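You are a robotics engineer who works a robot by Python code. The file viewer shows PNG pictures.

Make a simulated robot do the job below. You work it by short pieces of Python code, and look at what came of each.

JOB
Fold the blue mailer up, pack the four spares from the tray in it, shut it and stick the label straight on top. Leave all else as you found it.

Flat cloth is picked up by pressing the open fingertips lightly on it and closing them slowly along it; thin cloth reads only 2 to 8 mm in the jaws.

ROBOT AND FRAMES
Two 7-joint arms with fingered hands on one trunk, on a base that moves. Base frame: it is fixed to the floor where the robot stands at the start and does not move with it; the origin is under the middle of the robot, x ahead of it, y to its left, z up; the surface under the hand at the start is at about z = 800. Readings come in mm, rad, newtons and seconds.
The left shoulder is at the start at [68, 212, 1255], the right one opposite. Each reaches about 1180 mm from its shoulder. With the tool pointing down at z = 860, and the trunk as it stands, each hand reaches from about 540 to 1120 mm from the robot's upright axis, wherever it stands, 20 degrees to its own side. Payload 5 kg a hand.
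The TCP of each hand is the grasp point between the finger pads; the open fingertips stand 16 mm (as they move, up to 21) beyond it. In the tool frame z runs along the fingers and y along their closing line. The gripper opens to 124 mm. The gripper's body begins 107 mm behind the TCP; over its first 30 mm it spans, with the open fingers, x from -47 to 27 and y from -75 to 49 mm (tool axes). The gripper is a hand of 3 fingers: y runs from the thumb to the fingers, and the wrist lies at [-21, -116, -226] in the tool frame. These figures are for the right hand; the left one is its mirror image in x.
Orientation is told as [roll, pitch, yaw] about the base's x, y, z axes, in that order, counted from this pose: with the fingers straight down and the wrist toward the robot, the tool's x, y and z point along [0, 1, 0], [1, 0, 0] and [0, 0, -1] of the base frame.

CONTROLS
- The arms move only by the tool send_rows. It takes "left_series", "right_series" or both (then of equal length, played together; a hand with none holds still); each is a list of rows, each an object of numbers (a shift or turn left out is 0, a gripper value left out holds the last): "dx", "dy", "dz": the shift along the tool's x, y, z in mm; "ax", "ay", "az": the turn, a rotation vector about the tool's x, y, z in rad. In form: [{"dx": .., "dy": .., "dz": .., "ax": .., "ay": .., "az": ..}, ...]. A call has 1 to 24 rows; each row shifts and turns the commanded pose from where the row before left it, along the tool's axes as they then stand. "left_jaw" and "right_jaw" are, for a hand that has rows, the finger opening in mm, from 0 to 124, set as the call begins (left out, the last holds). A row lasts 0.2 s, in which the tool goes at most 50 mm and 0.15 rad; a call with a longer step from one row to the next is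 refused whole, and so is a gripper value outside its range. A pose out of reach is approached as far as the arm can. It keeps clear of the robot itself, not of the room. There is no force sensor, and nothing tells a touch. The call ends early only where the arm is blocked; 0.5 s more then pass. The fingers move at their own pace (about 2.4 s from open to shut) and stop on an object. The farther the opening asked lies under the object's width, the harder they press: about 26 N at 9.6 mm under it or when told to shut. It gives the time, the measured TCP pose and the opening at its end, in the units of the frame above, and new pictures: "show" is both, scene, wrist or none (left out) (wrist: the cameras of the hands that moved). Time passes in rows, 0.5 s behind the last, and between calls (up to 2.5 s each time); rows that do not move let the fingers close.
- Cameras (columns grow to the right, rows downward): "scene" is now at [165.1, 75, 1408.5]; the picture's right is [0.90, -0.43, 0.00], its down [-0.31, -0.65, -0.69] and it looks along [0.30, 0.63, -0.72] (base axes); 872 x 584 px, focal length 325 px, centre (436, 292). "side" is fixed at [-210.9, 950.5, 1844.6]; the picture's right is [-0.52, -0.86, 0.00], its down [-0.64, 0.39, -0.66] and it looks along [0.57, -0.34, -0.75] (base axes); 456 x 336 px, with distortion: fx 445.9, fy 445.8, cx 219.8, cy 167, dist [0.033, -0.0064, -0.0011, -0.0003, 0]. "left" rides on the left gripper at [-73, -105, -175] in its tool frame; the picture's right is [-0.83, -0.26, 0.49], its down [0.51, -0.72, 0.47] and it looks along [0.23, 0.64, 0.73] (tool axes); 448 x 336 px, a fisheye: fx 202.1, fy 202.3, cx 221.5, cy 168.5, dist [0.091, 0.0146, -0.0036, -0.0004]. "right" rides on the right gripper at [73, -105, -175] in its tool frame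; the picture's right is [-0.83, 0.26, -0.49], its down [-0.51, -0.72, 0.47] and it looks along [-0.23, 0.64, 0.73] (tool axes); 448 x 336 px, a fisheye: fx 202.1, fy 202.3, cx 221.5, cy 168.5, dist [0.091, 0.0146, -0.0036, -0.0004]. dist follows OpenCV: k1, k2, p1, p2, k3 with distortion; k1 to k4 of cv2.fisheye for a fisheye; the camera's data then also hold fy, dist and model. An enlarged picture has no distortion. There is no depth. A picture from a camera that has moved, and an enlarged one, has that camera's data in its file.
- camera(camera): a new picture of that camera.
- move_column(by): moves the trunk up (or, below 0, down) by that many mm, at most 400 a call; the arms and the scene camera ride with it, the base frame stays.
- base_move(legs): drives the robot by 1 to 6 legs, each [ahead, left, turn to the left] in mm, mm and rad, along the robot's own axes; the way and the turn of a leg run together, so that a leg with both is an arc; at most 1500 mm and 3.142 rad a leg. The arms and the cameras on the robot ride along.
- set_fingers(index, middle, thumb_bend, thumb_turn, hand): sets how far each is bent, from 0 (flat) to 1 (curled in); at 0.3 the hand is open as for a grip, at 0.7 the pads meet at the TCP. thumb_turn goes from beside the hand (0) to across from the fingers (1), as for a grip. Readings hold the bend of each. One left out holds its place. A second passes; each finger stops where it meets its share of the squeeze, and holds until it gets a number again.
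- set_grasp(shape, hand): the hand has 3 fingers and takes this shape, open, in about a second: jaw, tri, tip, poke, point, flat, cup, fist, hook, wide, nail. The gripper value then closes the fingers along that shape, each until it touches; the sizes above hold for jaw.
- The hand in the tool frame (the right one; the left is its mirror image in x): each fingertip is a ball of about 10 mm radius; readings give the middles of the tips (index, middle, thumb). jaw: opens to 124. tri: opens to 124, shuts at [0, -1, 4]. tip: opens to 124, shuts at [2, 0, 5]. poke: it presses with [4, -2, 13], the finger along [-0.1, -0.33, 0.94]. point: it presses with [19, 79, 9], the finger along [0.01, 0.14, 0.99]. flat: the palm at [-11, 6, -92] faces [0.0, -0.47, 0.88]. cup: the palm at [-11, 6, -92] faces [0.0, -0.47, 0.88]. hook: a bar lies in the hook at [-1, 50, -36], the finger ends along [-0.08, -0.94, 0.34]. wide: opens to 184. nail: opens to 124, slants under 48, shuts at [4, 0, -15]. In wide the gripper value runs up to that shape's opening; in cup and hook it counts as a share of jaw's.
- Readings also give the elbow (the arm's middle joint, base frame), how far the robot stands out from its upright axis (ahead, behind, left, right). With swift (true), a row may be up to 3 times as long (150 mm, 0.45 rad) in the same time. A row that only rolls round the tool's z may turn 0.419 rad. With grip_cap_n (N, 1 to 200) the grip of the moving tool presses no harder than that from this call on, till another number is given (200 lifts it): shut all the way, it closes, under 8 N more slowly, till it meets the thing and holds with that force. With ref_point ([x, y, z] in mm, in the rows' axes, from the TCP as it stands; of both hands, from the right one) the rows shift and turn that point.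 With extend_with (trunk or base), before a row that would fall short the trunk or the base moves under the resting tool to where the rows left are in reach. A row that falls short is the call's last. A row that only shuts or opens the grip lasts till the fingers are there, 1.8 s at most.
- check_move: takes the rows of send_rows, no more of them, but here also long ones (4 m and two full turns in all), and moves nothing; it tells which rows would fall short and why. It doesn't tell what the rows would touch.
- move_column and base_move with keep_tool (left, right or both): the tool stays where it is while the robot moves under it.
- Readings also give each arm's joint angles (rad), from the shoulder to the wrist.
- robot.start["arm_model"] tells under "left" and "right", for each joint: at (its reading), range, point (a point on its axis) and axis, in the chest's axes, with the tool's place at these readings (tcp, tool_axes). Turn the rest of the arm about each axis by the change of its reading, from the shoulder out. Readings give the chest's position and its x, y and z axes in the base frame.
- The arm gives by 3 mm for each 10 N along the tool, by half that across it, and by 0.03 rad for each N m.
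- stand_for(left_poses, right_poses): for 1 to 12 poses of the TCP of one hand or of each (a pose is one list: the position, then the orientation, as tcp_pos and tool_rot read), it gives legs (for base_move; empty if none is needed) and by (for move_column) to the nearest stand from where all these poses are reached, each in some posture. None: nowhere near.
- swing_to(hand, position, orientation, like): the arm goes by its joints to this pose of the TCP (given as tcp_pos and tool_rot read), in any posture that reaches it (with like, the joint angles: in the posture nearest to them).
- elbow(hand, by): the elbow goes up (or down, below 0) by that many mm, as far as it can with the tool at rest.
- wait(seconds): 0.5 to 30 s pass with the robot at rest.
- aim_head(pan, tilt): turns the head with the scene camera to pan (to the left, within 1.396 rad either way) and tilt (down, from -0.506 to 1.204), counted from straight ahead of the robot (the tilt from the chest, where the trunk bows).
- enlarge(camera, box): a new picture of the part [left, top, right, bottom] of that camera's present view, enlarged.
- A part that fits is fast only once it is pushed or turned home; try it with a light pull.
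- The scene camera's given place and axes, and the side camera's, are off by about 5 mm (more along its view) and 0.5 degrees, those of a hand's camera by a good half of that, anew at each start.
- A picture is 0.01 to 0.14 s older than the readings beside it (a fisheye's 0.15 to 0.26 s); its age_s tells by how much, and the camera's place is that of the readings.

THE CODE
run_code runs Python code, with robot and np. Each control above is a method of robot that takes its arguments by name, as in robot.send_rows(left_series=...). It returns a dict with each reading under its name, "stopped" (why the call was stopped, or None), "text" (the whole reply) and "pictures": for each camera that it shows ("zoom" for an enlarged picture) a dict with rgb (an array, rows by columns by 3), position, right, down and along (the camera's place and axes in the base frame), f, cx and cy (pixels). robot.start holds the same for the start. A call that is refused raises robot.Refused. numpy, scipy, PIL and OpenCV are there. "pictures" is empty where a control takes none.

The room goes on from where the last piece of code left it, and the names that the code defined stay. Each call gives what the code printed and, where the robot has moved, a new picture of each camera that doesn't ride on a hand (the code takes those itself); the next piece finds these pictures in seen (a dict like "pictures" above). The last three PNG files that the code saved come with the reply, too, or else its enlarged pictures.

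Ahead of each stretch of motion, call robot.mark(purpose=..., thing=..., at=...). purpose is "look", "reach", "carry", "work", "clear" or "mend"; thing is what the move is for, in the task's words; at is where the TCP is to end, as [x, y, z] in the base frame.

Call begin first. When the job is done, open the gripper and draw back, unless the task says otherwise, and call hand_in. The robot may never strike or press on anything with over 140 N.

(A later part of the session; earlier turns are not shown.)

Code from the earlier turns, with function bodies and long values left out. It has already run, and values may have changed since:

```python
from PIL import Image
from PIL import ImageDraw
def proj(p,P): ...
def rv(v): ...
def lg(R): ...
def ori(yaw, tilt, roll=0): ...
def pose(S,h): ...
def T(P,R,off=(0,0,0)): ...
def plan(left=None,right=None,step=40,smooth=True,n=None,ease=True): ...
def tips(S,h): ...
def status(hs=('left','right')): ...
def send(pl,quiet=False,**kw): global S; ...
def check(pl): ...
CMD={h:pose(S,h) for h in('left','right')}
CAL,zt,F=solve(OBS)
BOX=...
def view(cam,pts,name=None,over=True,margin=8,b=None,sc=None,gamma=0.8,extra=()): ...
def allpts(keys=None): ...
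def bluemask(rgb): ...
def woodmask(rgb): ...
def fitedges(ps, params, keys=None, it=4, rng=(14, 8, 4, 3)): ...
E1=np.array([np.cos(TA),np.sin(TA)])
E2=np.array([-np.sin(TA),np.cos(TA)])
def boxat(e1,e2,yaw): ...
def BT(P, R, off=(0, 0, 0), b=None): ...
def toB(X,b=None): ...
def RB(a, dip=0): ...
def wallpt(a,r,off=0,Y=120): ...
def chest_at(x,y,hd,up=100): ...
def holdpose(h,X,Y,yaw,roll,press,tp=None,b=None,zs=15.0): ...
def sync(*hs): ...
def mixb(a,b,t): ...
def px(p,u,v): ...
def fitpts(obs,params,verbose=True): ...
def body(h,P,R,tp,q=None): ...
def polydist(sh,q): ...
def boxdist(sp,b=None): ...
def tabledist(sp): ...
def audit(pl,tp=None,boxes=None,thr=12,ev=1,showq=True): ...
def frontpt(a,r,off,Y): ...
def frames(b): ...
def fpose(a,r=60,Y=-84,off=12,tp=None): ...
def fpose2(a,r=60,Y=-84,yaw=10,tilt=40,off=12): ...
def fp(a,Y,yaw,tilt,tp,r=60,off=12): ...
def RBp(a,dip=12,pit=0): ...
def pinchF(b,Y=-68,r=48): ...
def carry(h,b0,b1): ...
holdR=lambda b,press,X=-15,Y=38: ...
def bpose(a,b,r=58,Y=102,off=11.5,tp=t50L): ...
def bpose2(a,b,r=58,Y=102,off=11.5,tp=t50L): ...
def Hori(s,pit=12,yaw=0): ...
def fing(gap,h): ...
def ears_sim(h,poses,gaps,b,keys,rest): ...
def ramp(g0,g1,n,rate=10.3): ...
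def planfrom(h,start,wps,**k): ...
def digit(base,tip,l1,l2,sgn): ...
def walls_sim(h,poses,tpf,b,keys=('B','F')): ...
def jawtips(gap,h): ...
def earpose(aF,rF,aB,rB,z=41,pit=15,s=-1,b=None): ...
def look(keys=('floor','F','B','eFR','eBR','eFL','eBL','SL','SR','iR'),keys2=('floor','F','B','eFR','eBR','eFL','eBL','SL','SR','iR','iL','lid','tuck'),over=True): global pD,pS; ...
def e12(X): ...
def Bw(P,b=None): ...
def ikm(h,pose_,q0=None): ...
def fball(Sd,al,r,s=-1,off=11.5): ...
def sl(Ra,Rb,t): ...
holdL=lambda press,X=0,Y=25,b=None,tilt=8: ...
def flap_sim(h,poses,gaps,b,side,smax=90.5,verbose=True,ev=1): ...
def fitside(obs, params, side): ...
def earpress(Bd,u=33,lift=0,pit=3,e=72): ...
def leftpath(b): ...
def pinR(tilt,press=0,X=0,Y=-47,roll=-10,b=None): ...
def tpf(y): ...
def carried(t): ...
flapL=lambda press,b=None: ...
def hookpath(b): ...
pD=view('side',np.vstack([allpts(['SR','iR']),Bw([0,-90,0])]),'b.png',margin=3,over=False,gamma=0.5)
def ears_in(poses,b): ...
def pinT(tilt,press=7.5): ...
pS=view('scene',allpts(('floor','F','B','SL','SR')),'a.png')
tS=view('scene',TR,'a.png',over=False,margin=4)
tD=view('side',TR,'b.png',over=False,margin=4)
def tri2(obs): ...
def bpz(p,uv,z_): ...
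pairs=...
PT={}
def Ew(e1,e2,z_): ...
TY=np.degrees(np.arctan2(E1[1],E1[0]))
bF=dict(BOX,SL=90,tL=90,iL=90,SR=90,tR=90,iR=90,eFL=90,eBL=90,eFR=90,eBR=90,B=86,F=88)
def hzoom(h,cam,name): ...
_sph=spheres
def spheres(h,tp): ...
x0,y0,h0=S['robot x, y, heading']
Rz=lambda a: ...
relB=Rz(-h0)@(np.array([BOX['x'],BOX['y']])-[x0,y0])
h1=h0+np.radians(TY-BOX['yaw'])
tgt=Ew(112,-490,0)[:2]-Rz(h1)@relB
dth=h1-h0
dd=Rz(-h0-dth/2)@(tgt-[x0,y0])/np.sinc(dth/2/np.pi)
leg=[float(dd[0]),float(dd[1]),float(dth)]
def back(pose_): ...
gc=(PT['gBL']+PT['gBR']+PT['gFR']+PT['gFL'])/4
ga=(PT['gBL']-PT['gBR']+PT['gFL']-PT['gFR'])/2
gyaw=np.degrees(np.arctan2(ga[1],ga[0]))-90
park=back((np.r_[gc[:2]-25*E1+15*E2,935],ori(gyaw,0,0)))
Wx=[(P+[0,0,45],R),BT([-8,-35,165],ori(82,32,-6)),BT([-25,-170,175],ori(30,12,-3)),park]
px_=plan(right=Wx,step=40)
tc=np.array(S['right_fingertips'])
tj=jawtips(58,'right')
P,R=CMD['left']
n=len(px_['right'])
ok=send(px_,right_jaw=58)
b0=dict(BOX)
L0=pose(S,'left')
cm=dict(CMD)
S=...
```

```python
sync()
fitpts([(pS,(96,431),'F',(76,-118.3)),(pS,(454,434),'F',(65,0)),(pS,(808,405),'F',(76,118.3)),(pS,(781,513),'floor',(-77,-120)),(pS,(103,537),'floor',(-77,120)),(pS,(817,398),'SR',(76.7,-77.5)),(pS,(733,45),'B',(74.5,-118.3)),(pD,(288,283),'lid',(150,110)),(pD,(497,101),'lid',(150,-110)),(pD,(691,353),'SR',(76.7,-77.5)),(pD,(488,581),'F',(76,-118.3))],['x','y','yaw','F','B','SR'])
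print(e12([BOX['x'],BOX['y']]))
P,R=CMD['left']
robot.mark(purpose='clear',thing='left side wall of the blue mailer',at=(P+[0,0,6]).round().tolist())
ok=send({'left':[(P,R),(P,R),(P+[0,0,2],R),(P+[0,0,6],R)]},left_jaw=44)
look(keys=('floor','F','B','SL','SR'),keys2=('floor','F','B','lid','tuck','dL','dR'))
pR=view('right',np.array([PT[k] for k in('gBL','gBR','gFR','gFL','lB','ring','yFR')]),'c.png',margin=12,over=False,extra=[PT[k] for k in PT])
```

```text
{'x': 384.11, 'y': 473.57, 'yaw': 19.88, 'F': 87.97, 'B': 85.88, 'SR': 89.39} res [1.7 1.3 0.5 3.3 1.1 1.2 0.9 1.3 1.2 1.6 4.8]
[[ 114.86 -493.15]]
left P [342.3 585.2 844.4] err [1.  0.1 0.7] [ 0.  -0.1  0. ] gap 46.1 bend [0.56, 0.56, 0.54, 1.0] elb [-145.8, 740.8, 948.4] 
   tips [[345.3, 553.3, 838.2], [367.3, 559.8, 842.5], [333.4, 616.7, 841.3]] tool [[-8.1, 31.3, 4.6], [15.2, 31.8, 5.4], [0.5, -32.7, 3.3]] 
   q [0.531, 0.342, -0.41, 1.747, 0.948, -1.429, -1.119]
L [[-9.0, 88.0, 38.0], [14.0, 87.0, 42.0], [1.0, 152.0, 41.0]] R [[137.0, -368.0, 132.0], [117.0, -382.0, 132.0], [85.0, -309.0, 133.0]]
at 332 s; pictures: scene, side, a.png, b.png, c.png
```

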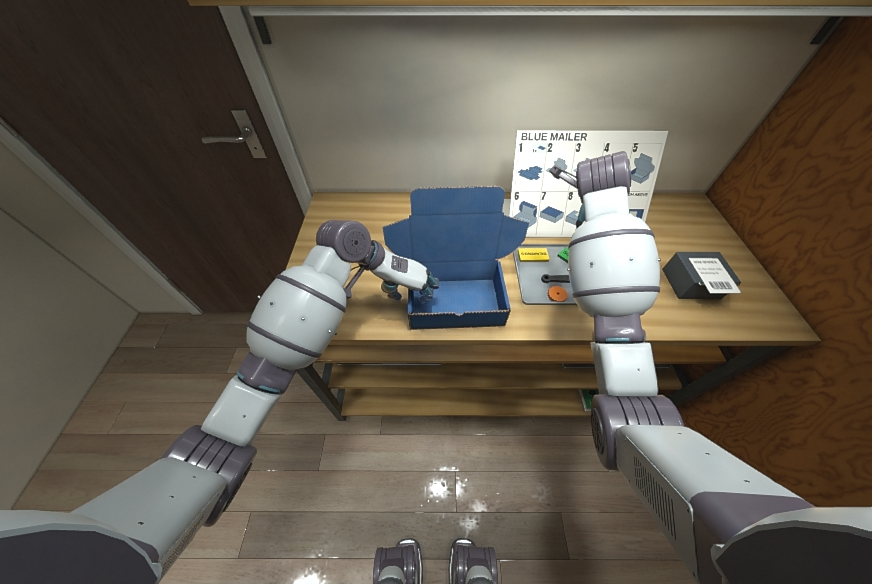

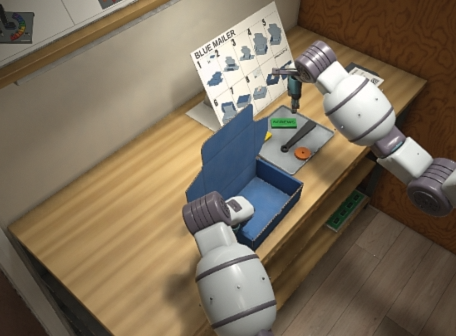

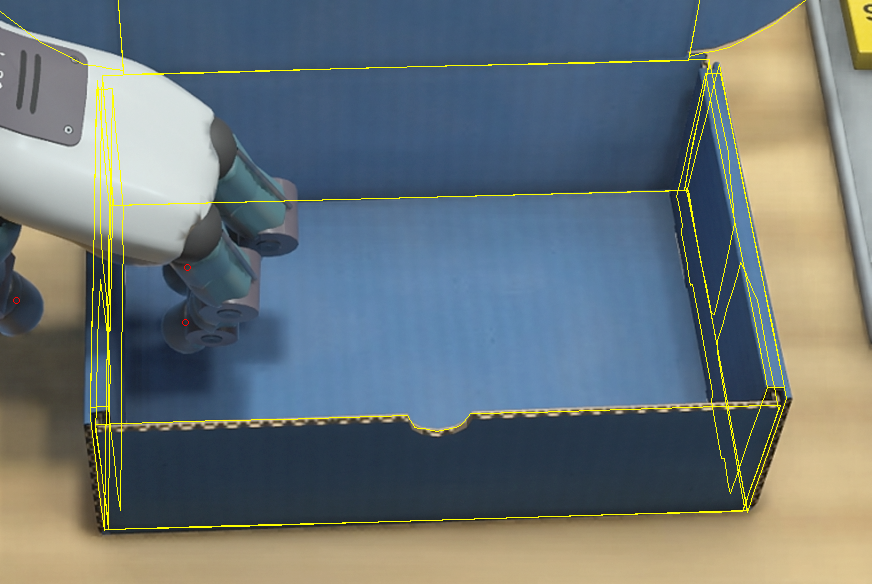

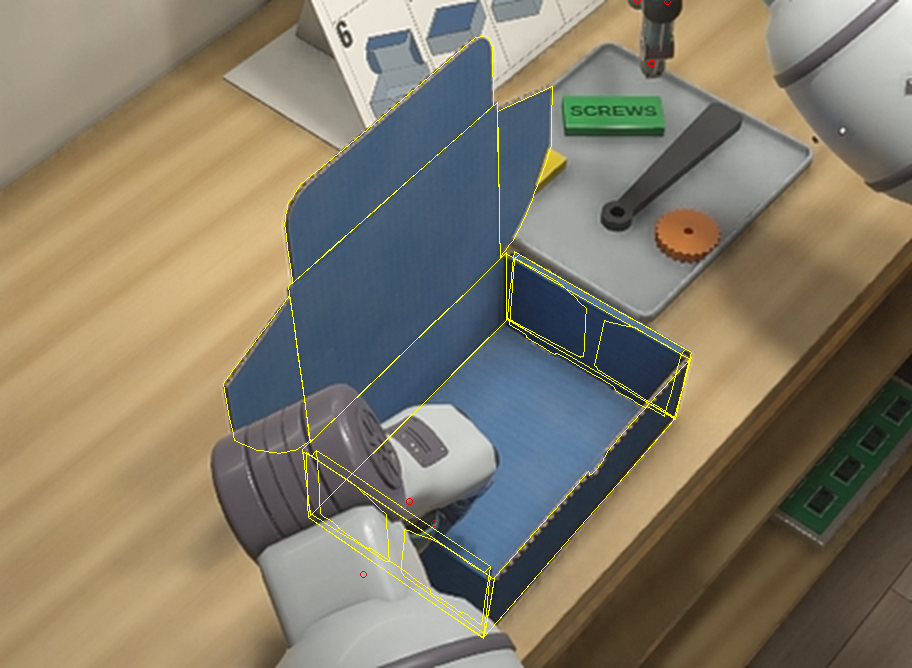

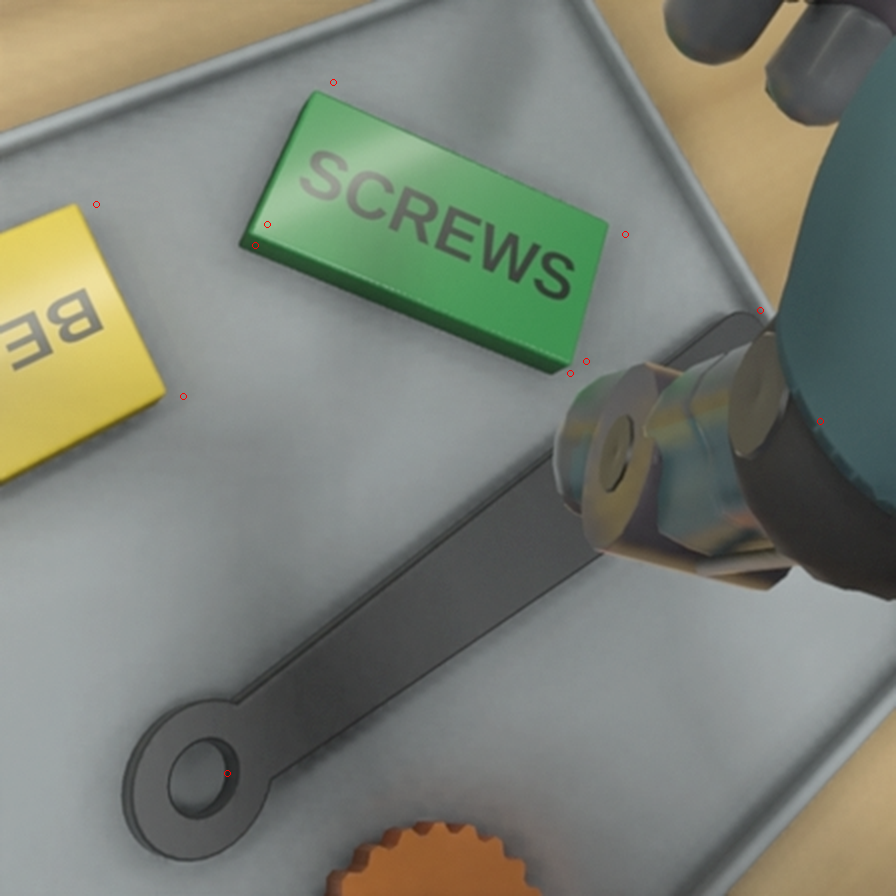

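```python
print(CAL)
tR_=view('right',np.array([PT[k] for k in('tFL','tBL','tBR','tFR')]),'c.png',margin=4,over=False)
tS2=view('scene',np.array([PT[k] for k in('tFL','tBL','gBL','gFR','gear')]),'a.png',margin=5,over=False)
```

```text
{'side': array([ 1.73, -0.94, -2.38,  0.  ,  0.  , -0.  ]), 'scene': array([ 4.12,  0.47, -2.7 , -0.01, -0.  , -0.  ]), 'left': array([-0.37, -0.43,  4.79, -0.  ,  0.  , -0.01]), 'right': array([-4.03,  0.12, -2.63, -0.  , -0.  ,  0.  ])}
at 332 s; pictures: c.png, a.png
```

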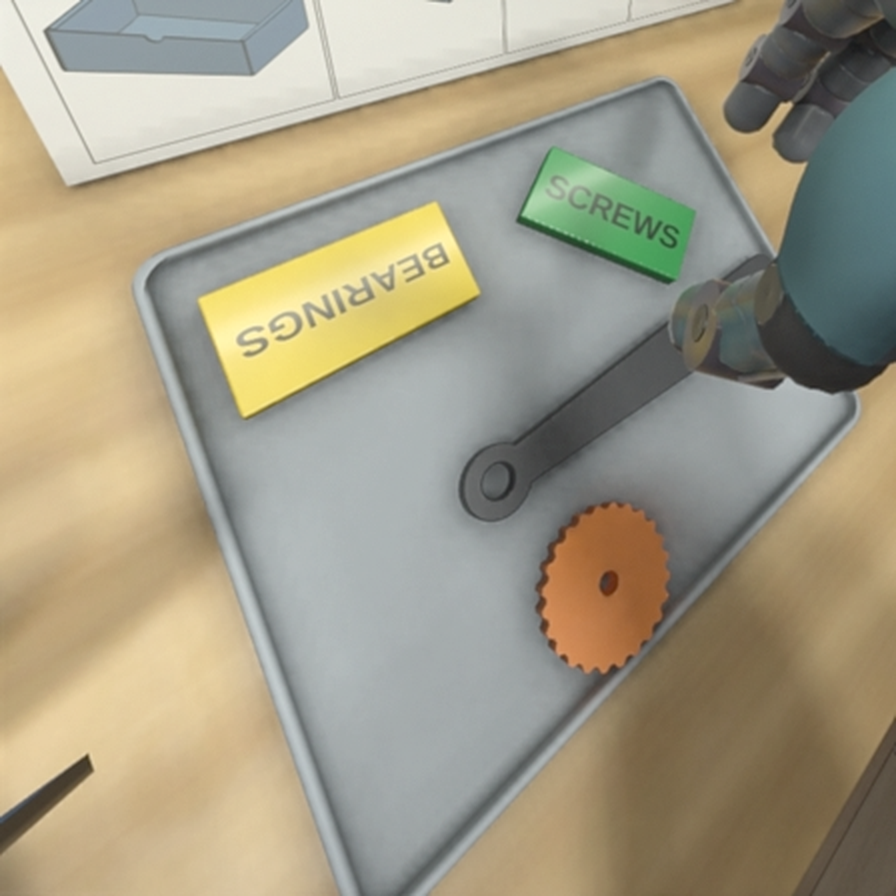

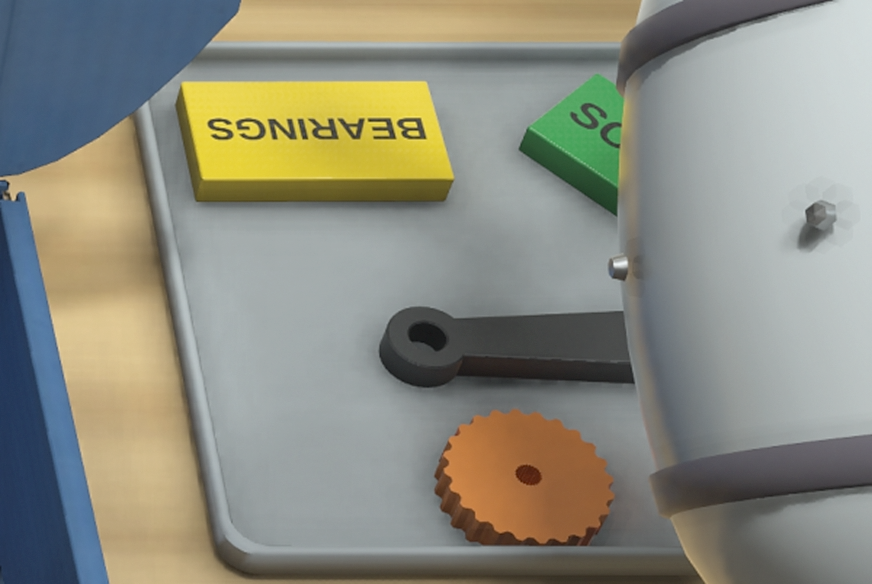

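```python
more={'yBL':((199,299),(182,82)),'yBR':((437,202),(428,82)),'yFR':((480,294),(453,180)),'yFL':((245,416),(200,180)),'gBL':((552,148),(597,74)),'gFL':((520,216),(528,130)),'gBR':((696,210),None),'gFR':((679,278),None),'ring':((498,481),(427,335)),'gear':((609,582),(528,475))}
P2={}
for k,(a,b_) in more.items():
    obs=[(tR_,a),(tS,pairs[k][0]),(tD,pairs[k][1])]+([(tS2,b_)] if b_ else [])
    X,e=tri2(obs); X2=tri2([(tR_,a),(tS2,b_)]) if b_ else (X,0); Xh=bpz(tR_,a,816.5); P2[k]=Xh
    print(k,'all',e12(X).round(1),round(X[2],1),'%.1f'%e,'| hand+scene',e12(X2[0]).round(1),round(X2[0][2],1),'%.1f'%X2[1],'| hand@816.5',e12(Xh).round(1),'| scene@816.5',e12(bpz(tS2,b_,816.5)).round(1) if b_ else '')
# heights from the scene view: top and bottom of front faces
def hgt(p,top,bot,ztop):
    X=bpz(p,top,ztop); return min(np.arange(5,25,0.1),key=lambda h:np.linalg.norm(proj(p,X-[0,0,h])-px(p,*bot)))
print('yellow',hgt(tS2,(453,180),(445,201),816.5),'green',hgt(tS2,(528,130),(519,149),816.5),'ring',hgt(tS2,(425,363),(420,387),817),'bar',hgt(tS2,(560,361),(552,380),816))
for nm,uv in[('rimback',(300,205)),('rimback2',(500,132)),('rimleft',(175,378)),('rimleft2',(235,548)),('rimfront',(640,655)),('gearL',(539,600)),('gearT',(612,503)),('gearB',(600,672)),('barA',(520,442)),('barB',(535,480)),('barC',(668,322)),('barD',(690,374)),('end',(762,255))]:
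    print(nm,e12(bpz(tR_,uv,813 if 'rim' in nm else 816.5)).round(1))
```

```text
yBL all [[ 304.5 -686.3]] 819.9 2.8 | hand+scene [[ 305.8 -686. ]] 817.8 2.2 | hand@816.5 [[ 307.3 -684. ]] | scene@816.5 [[ 305.7 -688.2]]
yBR all [[ 305.6 -770.8]] 818.2 3.3 | hand+scene [[ 307.1 -771.1]] 815.6 2.6 | hand@816.5 [[ 307.6 -768.3]] | scene@816.5 [[ 305.9 -773.4]]
yFR all [[ 260.6 -770.7]] 817.4 3.2 | hand+scene [[ 261.8 -770.9]] 814.9 2.4 | hand@816.5 [[ 262.3 -768.1]] | scene@816.5 [[ 260.2 -772.6]]
yFL all [[ 260.1 -686.8]] 818.1 3.0 | hand+scene [[ 261.7 -686.2]] 815.7 1.8 | hand@816.5 [[ 262.4 -684.6]] | scene@816.5 [[ 260.  -687.5]]
gBL all [[ 310.3 -830.9]] 816.9 3.4 | hand+scene [[ 311.9 -831.4]] 813.9 2.5 | hand@816.5 [[ 311.3 -827.6]] | scene@816.5 [[ 309.9 -832.7]]
gFL all [[ 285.  -801.3]] 816.8 3.4 | hand+scene [[ 286.4 -801.9]] 813.1 2.6 | hand@816.5 [[ 286.1 -798. ]] | scene@816.5 [[ 283.3 -802.9]]
gBR all [[ 246.8 -886.3]] 817.3 3.0 | hand+scene [[ 246.8 -886.3]] 817.3 0.0 | hand@816.5 [[ 248.4 -883.9]] | scene@816.5 
gFR all [[ 221.6 -856.5]] 817.6 2.1 | hand+scene [[ 221.6 -856.5]] 817.6 0.0 | hand@816.5 [[ 222.7 -855. ]] | scene@816.5 
ring all [[ 193.3 -748.5]] 817.6 3.6 | hand+scene [[ 194.1 -748.2]] 815.3 2.6 | hand@816.5 [[ 195.  -745.5]] | scene@816.5 [[ 192.8 -750.4]]
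gear all [[ 137.7 -769.1]] 816.7 3.9 | hand+scene [[ 138.3 -768.7]] 814.5 2.6 | hand@816.5 [[ 139.7 -765.7]] | scene@816.5 [[ 136.8 -770.5]]
yellow 10.39999999999998 green 9.599999999999984 ring 11.399999999999977 bar 9.499999999999984
rimback [[ 329.1 -722.2]]
rimback2 [[ 329.9 -809. ]]
rimleft [[ 285.4 -671.2]]
rimleft2 [[ 226.4 -671.2]]
rimfront [[ 111.5 -765.4]]
gearL [[ 152.2 -741.9]]
gearT [[ 161.2 -779.2]]
gearB [[ 119.2 -750.2]]
barA [[ 202.1 -758.1]]
barB [[ 186.9 -757.2]]
barC [[ 207.9 -838.4]]
barD [[ 182.3 -835.8]]
end [[ 208.9 -906.8]]
at 332 s; pictures: none, as the robot has not moved
```

```python
def tipcheck(h,name):
    t=tips(S,h); p=view(h,t,None,over=False,margin=22); im=Image.fromarray((255*(np.asarray(p['rgb'])/255.)**0.7).astype(np.uint8)); D=ImageDraw.Draw(im)
    for X in t:
        u,v=proj(p,X); r=10*p['f']/np.linalg.norm(X-p['position']); D.ellipse([u-r,v-r,u+r,v+r],outline=(255,255,0))
    im.save(name); return p
tipcheck('right','a.png')
t=tips(S,'right'); p=view('side',t,None,over=False,margin=12); im=Image.fromarray(np.asarray(p['rgb']).astype(np.uint8)); D=ImageDraw.Draw(im)
for X in t:
    u,v=proj(p,X); r=10*p['f']/np.linalg.norm(X-p['position']); D.ellipse([u-r,v-r,u+r,v+r],outline=(255,255,0))
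im.save('b.png')
```

```text
at 332 s; pictures: a.png, b.png
```

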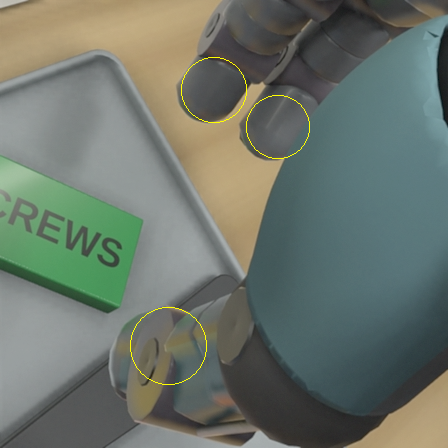

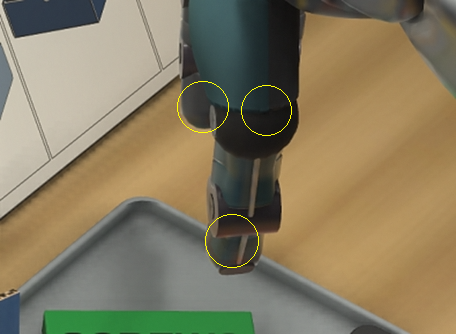

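```python
gc=(P2['gBL']+P2['gBR']+P2['gFR']+P2['gFL'])/4; ga=(P2['gBL']-P2['gBR']+P2['gFL']-P2['gFR'])/2; gyaw=np.degrees(np.arctan2(ga[1],ga[0]))-90; print(e12(gc),gyaw)
GO=np.array([-2,0,4.5])
def gp(c,yaw,z_,roll=0,tilt=1): return T([c[0],c[1],z_],ori(yaw,tilt,roll),GO)
thL=np.array([0,-32.7,3.4]); Rp=ori(-90,3,8)
Wp=[BT([0,150,80],ori(-90,1,11),thL),BT([0,138,99],ori(-90,2,10),thL),BT([0,118.5,97],Rp,thL)]
pp=plan(left=Wp,step=24)['left']+[BT([0,117,89.4],Rp,thL),BT([0,117,85],Rp,thL)]
pr=plan(right=[gp(gc,gyaw,860),gp(gc,gyaw,822)],n=len(pp))['right']; print(len(pp),len(pr))
audit({'left':pp,'right':pr},thr=6)
robot.mark(purpose='reach',thing='green SCREWS box',at=pr[-1][0].round().tolist())
ok=send({'left':pp,'right':pr}); print(toB(tips(S,'left')).round(1),e12(tips(S,'right')).round(1),tips(S,'right')[:,2])
pR=view('right',np.array([P2[k] for k in('gBL','gBR','gFR','gFL')]),'c.png',margin=25,over=False,extra=[P2[k] for k in P2]+list(tips(S,'right')))
pS=view('scene',allpts(('floor','F','B','SL','SR')),'a.png')
```

```text
[[ 267.13 -841.12]] -30.31571570689634
6 6
4 l SL -0 thumb; l tL -1 thumb; l iL -0 thumb
5 l SL -5 thumb; l tL -5 thumb; l iL -5 thumb
left q end [ 0.59  0.29 -0.41  1.75  0.98 -1.51 -1.  ] min margin 0.48 j 6 elb [-109.  726.  955.]
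right q end [ 0.62  0.24 -0.04  1.42 -0.25 -1.4   0.82] min margin 0.36 j 6 elb [107. 105. 960.]
left P [356.2 553.  894.3] err [1.5 0.2 3.7] [ 0.6 -0.1  0.1] gap 44.8 bend [0.56, 0.56, 0.56, 1.0] elb [-105.3, 724.0, 958.3] 
   tips [[359.8, 520.8, 889.9], [381.8, 528.2, 892.5], [346.1, 584.0, 888.7]] tool [[-8.1, 31.3, 4.6], [15.2, 31.8, 5.4], [0.3, -32.8, 4.3]] 
   q [0.602, 0.286, -0.408, 1.752, 0.974, -1.52, -0.991]
right P [635.2 190.3 827.2] err [-1.2 -0.3  0.7] [-0.1 -0.2 -0.1] gap 58.0 bend [0.51, 0.51, 0.51, 1.0] elb [105.6, 108.0, 961.0] 
   tips [[673.2, 176.8, 823.0], [660.5, 156.7, 822.6], [600.7, 210.0, 822.5]] tool [[7.5, 39.5, 5.0], [-16.2, 38.7, 5.4], [-0.4, -39.8, 3.9]] 
   q [0.621, 0.229, -0.035, 1.421, -0.258, -1.398, 0.817]
[[ -6.8  52.7  89.4]
 [ 16.4  52.2  92. ]
 [  1.8 116.8  88.2]] [[ 299.3 -864.1]
 [ 281.1 -879.3]
 [ 240.5 -810.3]] [823.03 822.61 822.47]
at 334 s; pictures: scene, side, c.png, a.png
```

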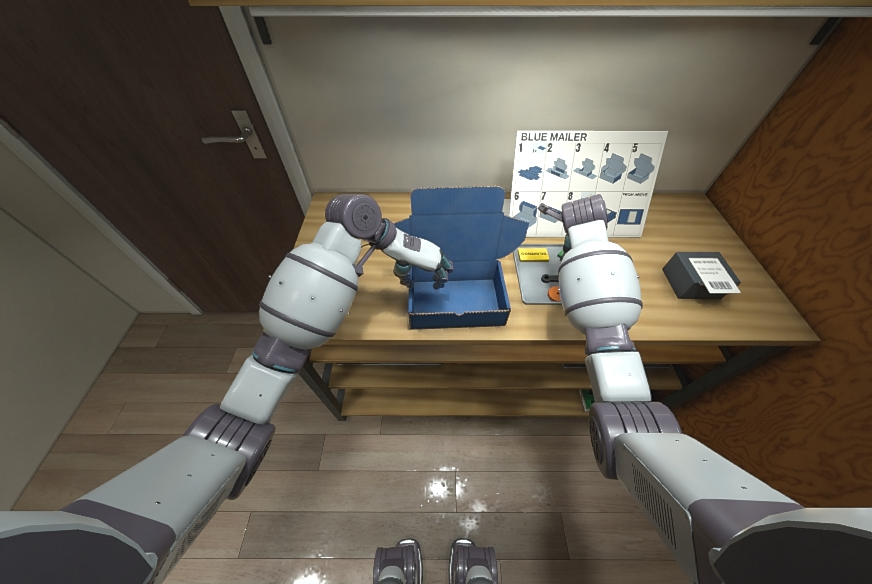

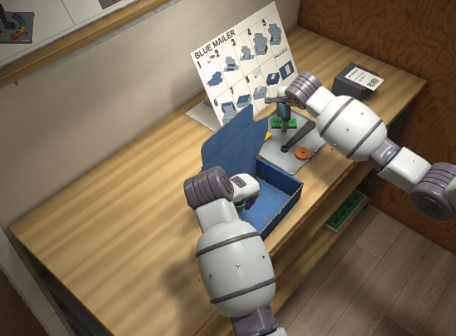

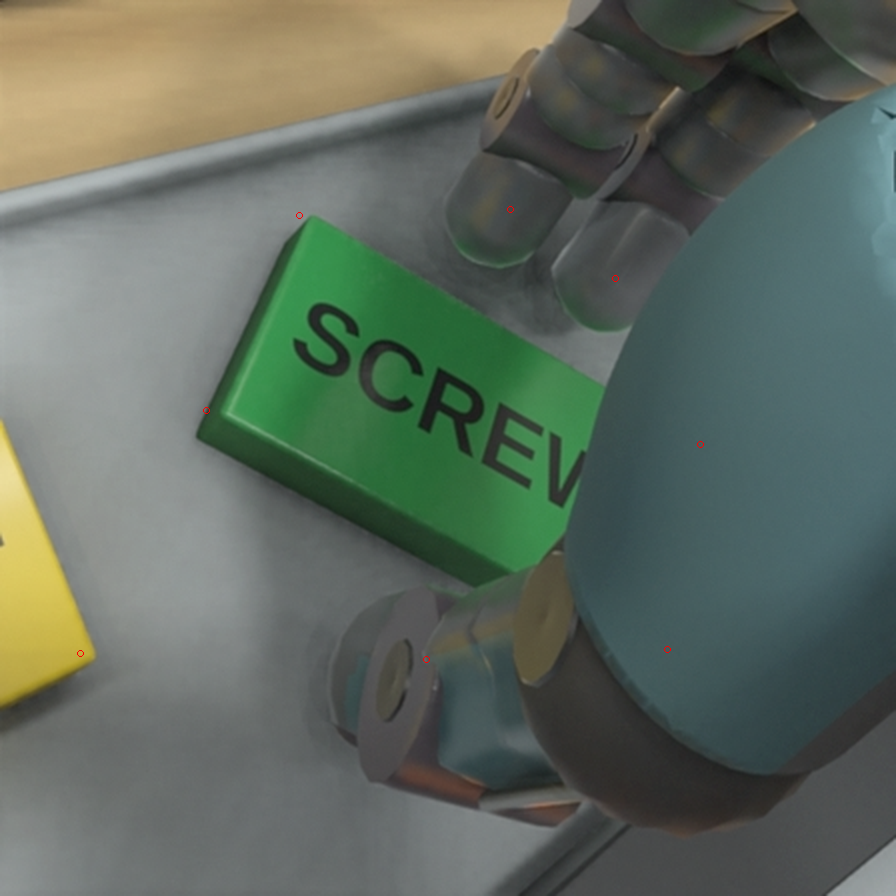

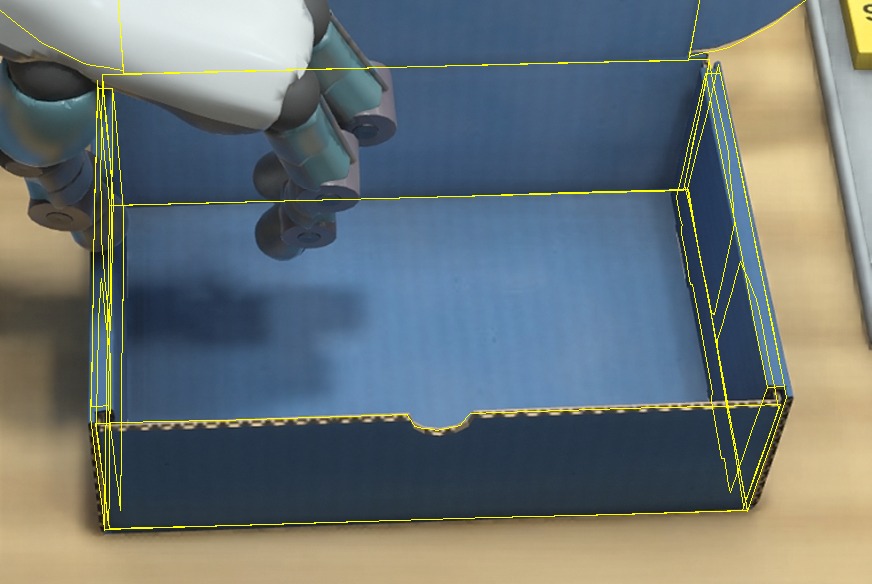

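```python
print(BOX)
print(CMD)
status()
```

```text
{'x': 384.11, 'y': 473.57, 'yaw': 19.88, 'z': 802, 'F': 87.97, 'B': 85.88, 'eFL': 90, 'eFR': 89.83, 'eBL': 90, 'eBR': 90, 'SL': 90, 'SR': 89.39, 'tL': 90, 'tR': 90, 'iL': 90, 'iR': 90, 'lid': -1.3, 'tuck': 0, 'dL': 0, 'dR': 0, 'roll': 0, 'pitch': 0}
{'left': (array([354.7 , 552.81, 890.56]), array([[ 0.93,  0.33,  0.15],
       [ 0.34, -0.94, -0.  ],
       [ 0.14,  0.05, -0.99]])), 'right': (array([636.41, 190.57, 826.5 ]), array([[ 0.5 ,  0.86,  0.02],
       [ 0.86, -0.5 , -0.01],
       [ 0.  ,  0.02, -1.  ]]))}
left P [356.2 553.  894.3] err [1.5 0.2 3.7] [ 0.6 -0.1  0.1] gap 44.8 bend [0.56, 0.56, 0.56, 1.0] elb [-105.3, 724.0, 958.3] 
   tips [[359.8, 520.8, 889.9], [381.8, 528.2, 892.5], [346.1, 584.0, 888.7]] tool [[-8.1, 31.3, 4.6], [15.2, 31.8, 5.4], [0.3, -32.8, 4.3]] 
   q [0.602, 0.286, -0.408, 1.752, 0.974, -1.52, -0.991]
right P [635.2 190.3 827.2] err [-1.2 -0.3  0.7] [-0.1 -0.2 -0.1] gap 58.0 bend [0.51, 0.51, 0.51, 1.0] elb [105.6, 108.0, 961.0] 
   tips [[673.2, 176.8, 823.0], [660.5, 156.7, 822.6], [600.7, 210.0, 822.5]] tool [[7.5, 39.5, 5.0], [-16.2, 38.7, 5.4], [-0.4, -39.8, 3.9]] 
   q [0.621, 0.229, -0.035, 1.421, -0.258, -1.398, 0.817]
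at 334 s; pictures: none, as the robot has not moved
```

```python
print(GO, gc, gyaw, P2)
from PIL import Image
ps=robot.camera(camera='scene')['pictures']['scene']; Image.fromarray(ps['rgb']).save('a.png')
ps=robot.camera(camera='side')['pictures']['side']; Image.fromarray(ps['rgb']).resize((912,672)).save('b.png')
ps=robot.camera(camera='right')['pictures']['right']; Image.fromarray(ps['rgb']).resize((896,672)).save('c.png')
```

```text
[-2.   0.   4.5] [635.47 188.8  816.5 ] -30.31571570689634 {'yBL': array([625.66, 350.7 , 816.5 ]), 'yBR': array([651.74, 270.49, 816.5 ]), 'yFR': array([608.51, 256.85, 816.5 ]), 'yFL': array([583.1 , 336.41, 816.5 ]), 'gBL': array([673.38, 215.2 , 816.5 ]), 'gFL': array([640.38, 235.63, 816.5 ]), 'gBR': array([630.72, 142.4 , 816.5 ]), 'gFR': array([597.41, 161.99, 816.5 ]), 'ring': array([537.57, 257.78, 816.5 ]), 'gear': array([491.09, 221.71, 816.5 ])}
at 334 s; pictures: a.png, b.png, c.png
```

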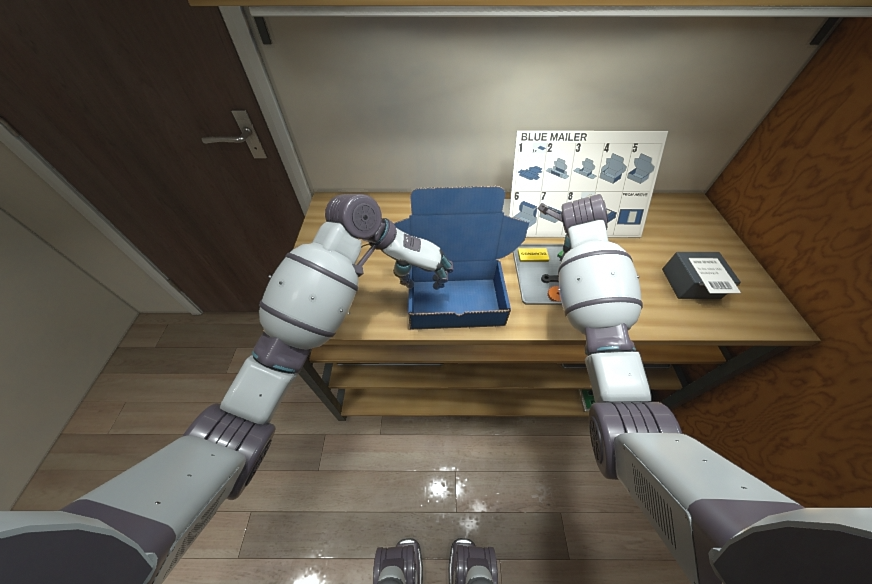

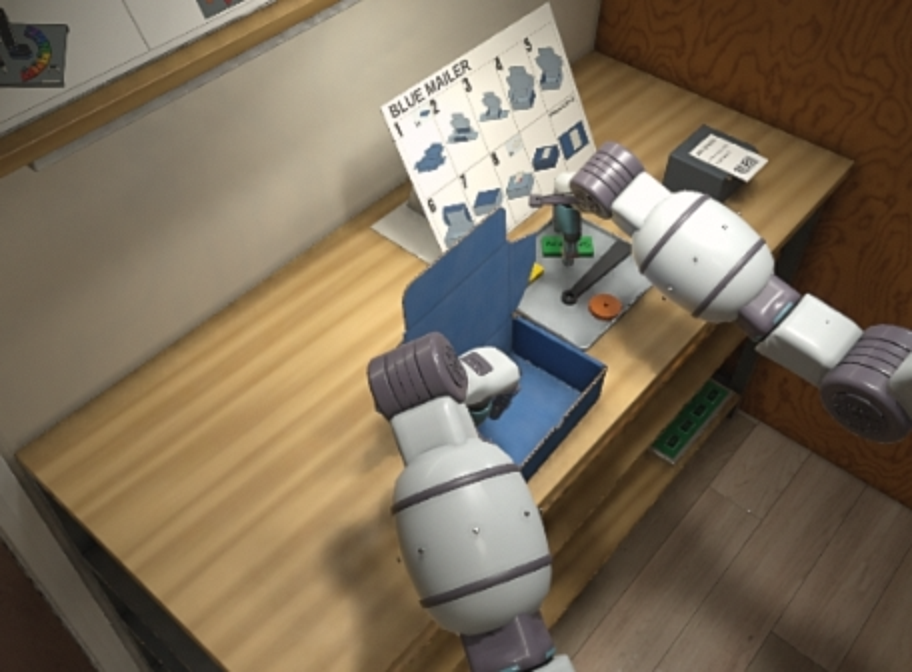

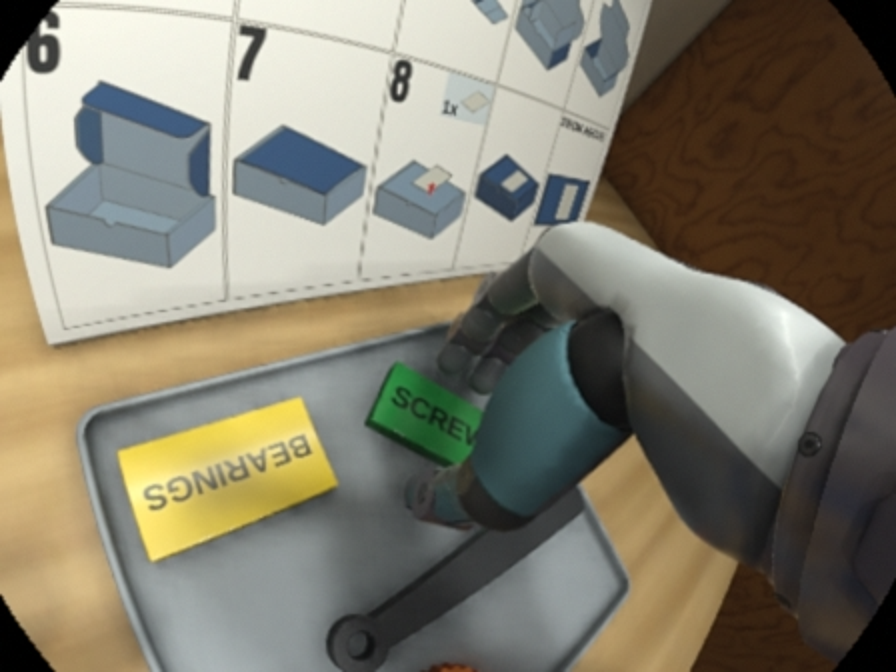

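```python
PL0,RL0=CMD['left']; print(toB(PL0))
Rb0=ori(-90,3,8); RH=Hori(1,12,0)
wl=[BT(toB(PL0)+[0,3,30],Rb0),BT([5,135,160],sl(Rb0,RH,0.3)),BT([45,215,192],sl(Rb0,RH,0.75)),BT([80,222,195],RH)]
plL=plan(left=wl,step=30)
print(len(plL['left']))
audit(plL,thr=15); check(plL)
for p in plL['left']: print(toB(p[0]).round())
```

```text
[-0.71 84.52 90.06]
22
0 l SL 9 thumb; l tL 9 thumb; l iL 9 thumb
10 l dL 11 middle
11 l dL 8 middle
12 l dL 7 middle
13 l dL 12 middle
left q end [ 0.43  0.06  0.32  1.64  1.26 -1.29  0.27] min margin 0.43 j 6 elb [-147.  626.  912.]
22 rows: every row is in reach
left fingertips at the last pose, as now bent (base frame): [[415.0, 715.0, 1002.0], [414.0, 720.0, 979.0], [354.0, 695.0, 993.0]]
[ -1.  86. 105.]
[ -1.  89. 123.]
[ -1.  95. 134.]
[ -0. 102. 142.]
[  0. 111. 148.]
[  2. 121. 153.]
[  4. 130. 158.]
[  7. 139. 162.]
[ 10. 149. 167.]
[ 15. 159. 172.]
[ 20. 170. 177.]
[ 25. 181. 181.]
[ 30. 191. 185.]
[ 35. 200. 188.]
[ 40. 208. 190.]
[ 44. 214. 192.]
[ 49. 218. 193.]
[ 55. 221. 194.]
[ 63. 222. 194.]
[ 72. 223. 195.]
[ 78. 222. 195.]
[ 80. 222. 195.]
at 334 s; pictures: scene, side
```

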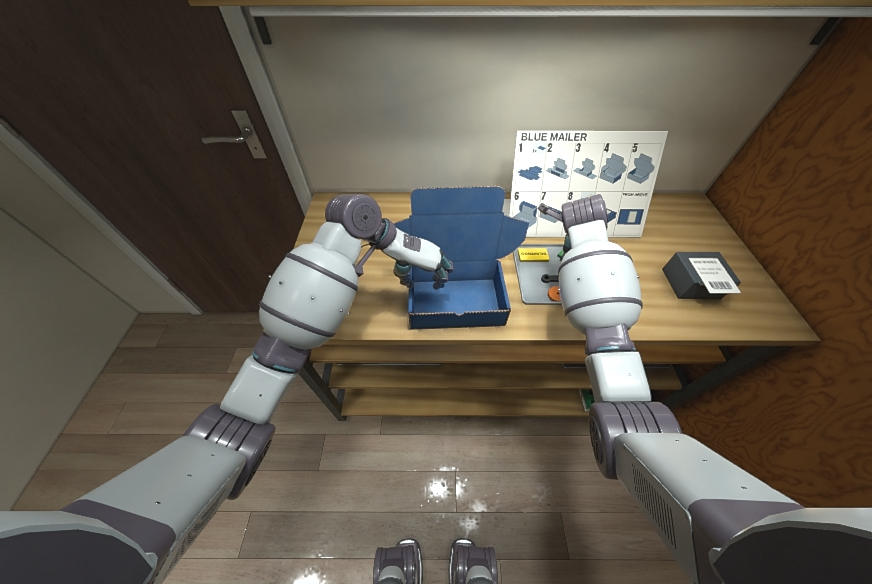

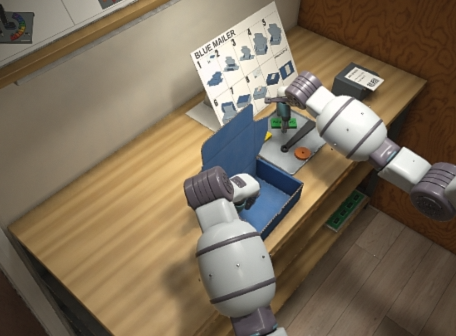

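```python
wl=[BT(toB(PL0)+[0,3,30],Rb0),BT([-6,140,155],sl(Rb0,RH,0.28)),BT([25,218,188],sl(Rb0,RH,0.7)),BT([80,224,195],RH)]
plL=plan(left=wl,step=40)
n=len(plL['left']); print(n)
audit(plL,thr=18)
P0,Rr=CMD['right']
tgt=gp(gc,gyaw,814.0)
rr=[(P0,Rr)]*(n-3)+[(P0+(tgt[0]-P0)*t,Rr) for t in(0.5,0.85,1)]
robot.mark(purpose='clear',thing='blue mailer',at=[float(x) for x in plL['left'][-1][0]])
send({'left':plL['left'],'right':rr},right_jaw=54)
pr=robot.camera(camera='right')['pictures']['right']
pz=robot.enlarge(camera='right',box=[150,140,310,290])['pictures']['zoom']; Image.fromarray(pz['rgb']).save('c.png')
look()
```

```text
17
0 l SL 13 thumb; l tL 13 thumb; l iL 14 thumb
8 l dL 18 middle
left q end [ 0.43  0.07  0.31  1.64  1.27 -1.29  0.27] min margin 0.43 j 6 elb [-148.  629.  913.]
left P [383.1 711.3 995.3] err [-0.1 -0.1 -0.2] [ 0.1  0.  -0.2] gap 44.3 bend [0.56, 0.56, 0.56, 1.0] elb [-185.6, 686.0, 916.7] 
   tips [[414.7, 716.0, 1002.3], [413.7, 720.0, 979.3], [352.7, 696.7, 994.4]] tool [[-8.1, 31.3, 4.6], [15.2, 31.8, 5.4], [0.2, -33.5, 3.6]] 
   q [0.393, 0.223, 0.159, 1.646, 1.403, -1.122, 0.319]
right P [635.8 190.7 820.5] err [-0.6  0.1  2. ] [ 0.1  0.  -0.2] gap 54.6 bend [0.52, 0.53, 0.52, 1.0] elb [105.6, 108.0, 961.0] 
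   tips [[671.0, 178.1, 816.2], [660.5, 158.5, 816.1], [603.2, 209.5, 816.0]] tool [[7.0, 36.7, 4.9], [-15.2, 37.5, 5.0], [-0.3, -37.7, 3.9]] 
   q [0.621, 0.227, -0.035, 1.408, -0.257, -1.386, 0.82]
L [[111.0, 218.0, 202.0], [112.0, 222.0, 179.0], [46.0, 221.0, 194.0]] R [[169.0, -375.0, 16.0], [153.0, -390.0, 16.0], [116.0, -323.0, 15.0]]
at 338 s; pictures: scene, side, c.png, a.png, b.png
```

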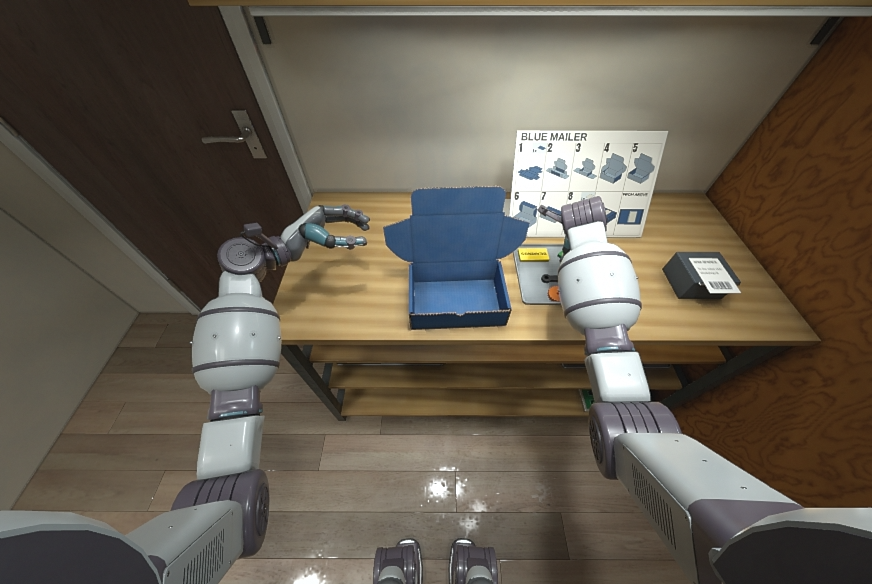

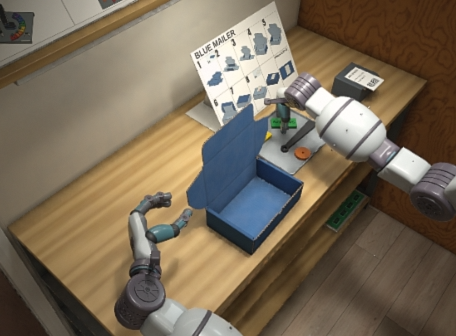

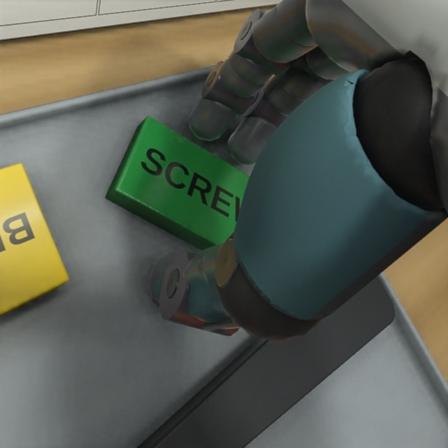

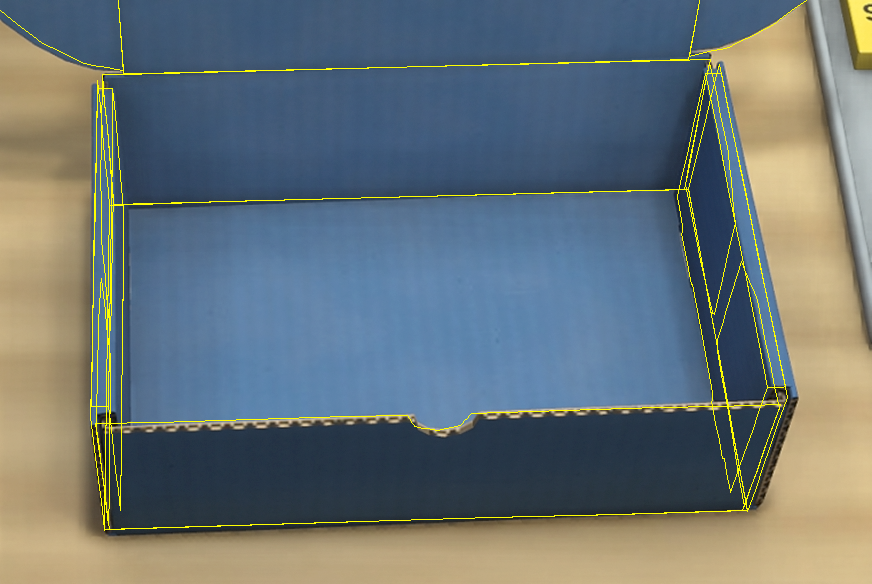

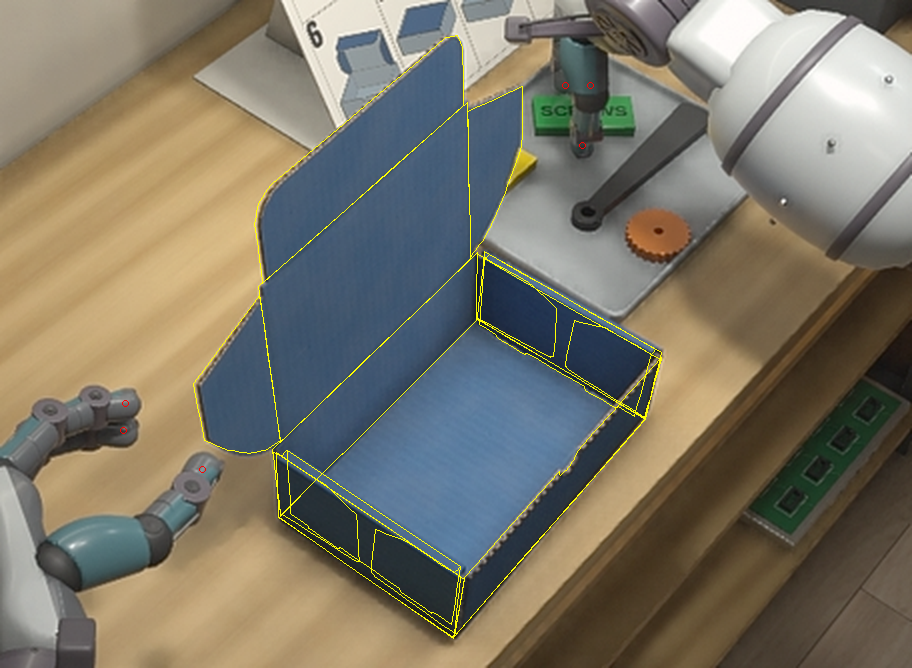

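```python
robot.mark(purpose='reach',thing='spare (green box of screws)',at=[float(x) for x in CMD['right'][0]])
P0,Rr=CMD['right']
send({'right':[(P0,Rr)]},right_jaw=20,grip_cap_n=12)
print(S['text'][:900])
pz=robot.enlarge(camera='right',box=[150,140,310,290])['pictures']['zoom']; Image.fromarray(pz['rgb']).resize((896,896)).save('c.png')
pz=view('side',[[*gc[:2],806]],'b.png',over=False,margin=30,extra=tips(S,'right'))
```

```text
right P [635.4 191.  820.3] err [-1.   0.4  1.8] [ 0.1  0.  -0.2] gap 35.2 bend [0.59, 0.59, 0.58, 1.0] elb [110.0, 109.2, 959.5] 
   tips [[663.4, 185.6, 816.0], [650.9, 163.3, 815.8], [609.9, 205.5, 816.5]] tool [[9.6, 26.8, 4.7], [-16.0, 27.3, 4.9], [-0.4, -29.4, 3.3]] 
   q [0.621, 0.227, -0.035, 1.408, -0.258, -1.388, 0.82]
t: 339.4
left_tcp_pos: [383.0, 711.0, 995.2]
left_tool_rot: [-1.359, -0.001, 0.344]
left_finger_gap: 44.3
left_shape: wide
left_bend: [0.56, 0.56, 0.56, 1.0]
left_fingertips: [[-8.1, 31.3, 4.6], [15.2, 31.8, 5.4], [0.2, -33.5, 3.6]]
left_joint angles: [0.393, 0.223, 0.159, 1.648, 1.401, -1.122, 0.318]
left_elbow: [-185.6, 686.0, 916.7]
right_tcp_pos: [635.4, 191.0, 820.3]
right_tool_rot: [0.001, -0.016, -0.532]
right_finger_gap: 35.2
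right_shape: wide
right_bend: [0.59, 0.59, 0.58, 1.0]
right_fingertips: [[9.6, 26.8, 4.7], [-16.0, 27.3, 4.9], [-0.4, -29.4, 3.3]]
right_joint angles: [0.621, 0.227, -0.035, 1.408, -0.258, -1.388, 0.82]
right_elbow: [110.0, 109.2, 959.5]
right joints allow a turn about the tool's z of: [1.92, -2.618]
trunk travel left (down, up): [-548.0, 15.0]
robot x, y, heading: [-225.2, 334.2, 0.316]
stands out: [835.0, 260.0, 476.0, 476.0]
chest position: [-230.6, 334.5
at 339 s; pictures: scene, side, c.png, b.png
```

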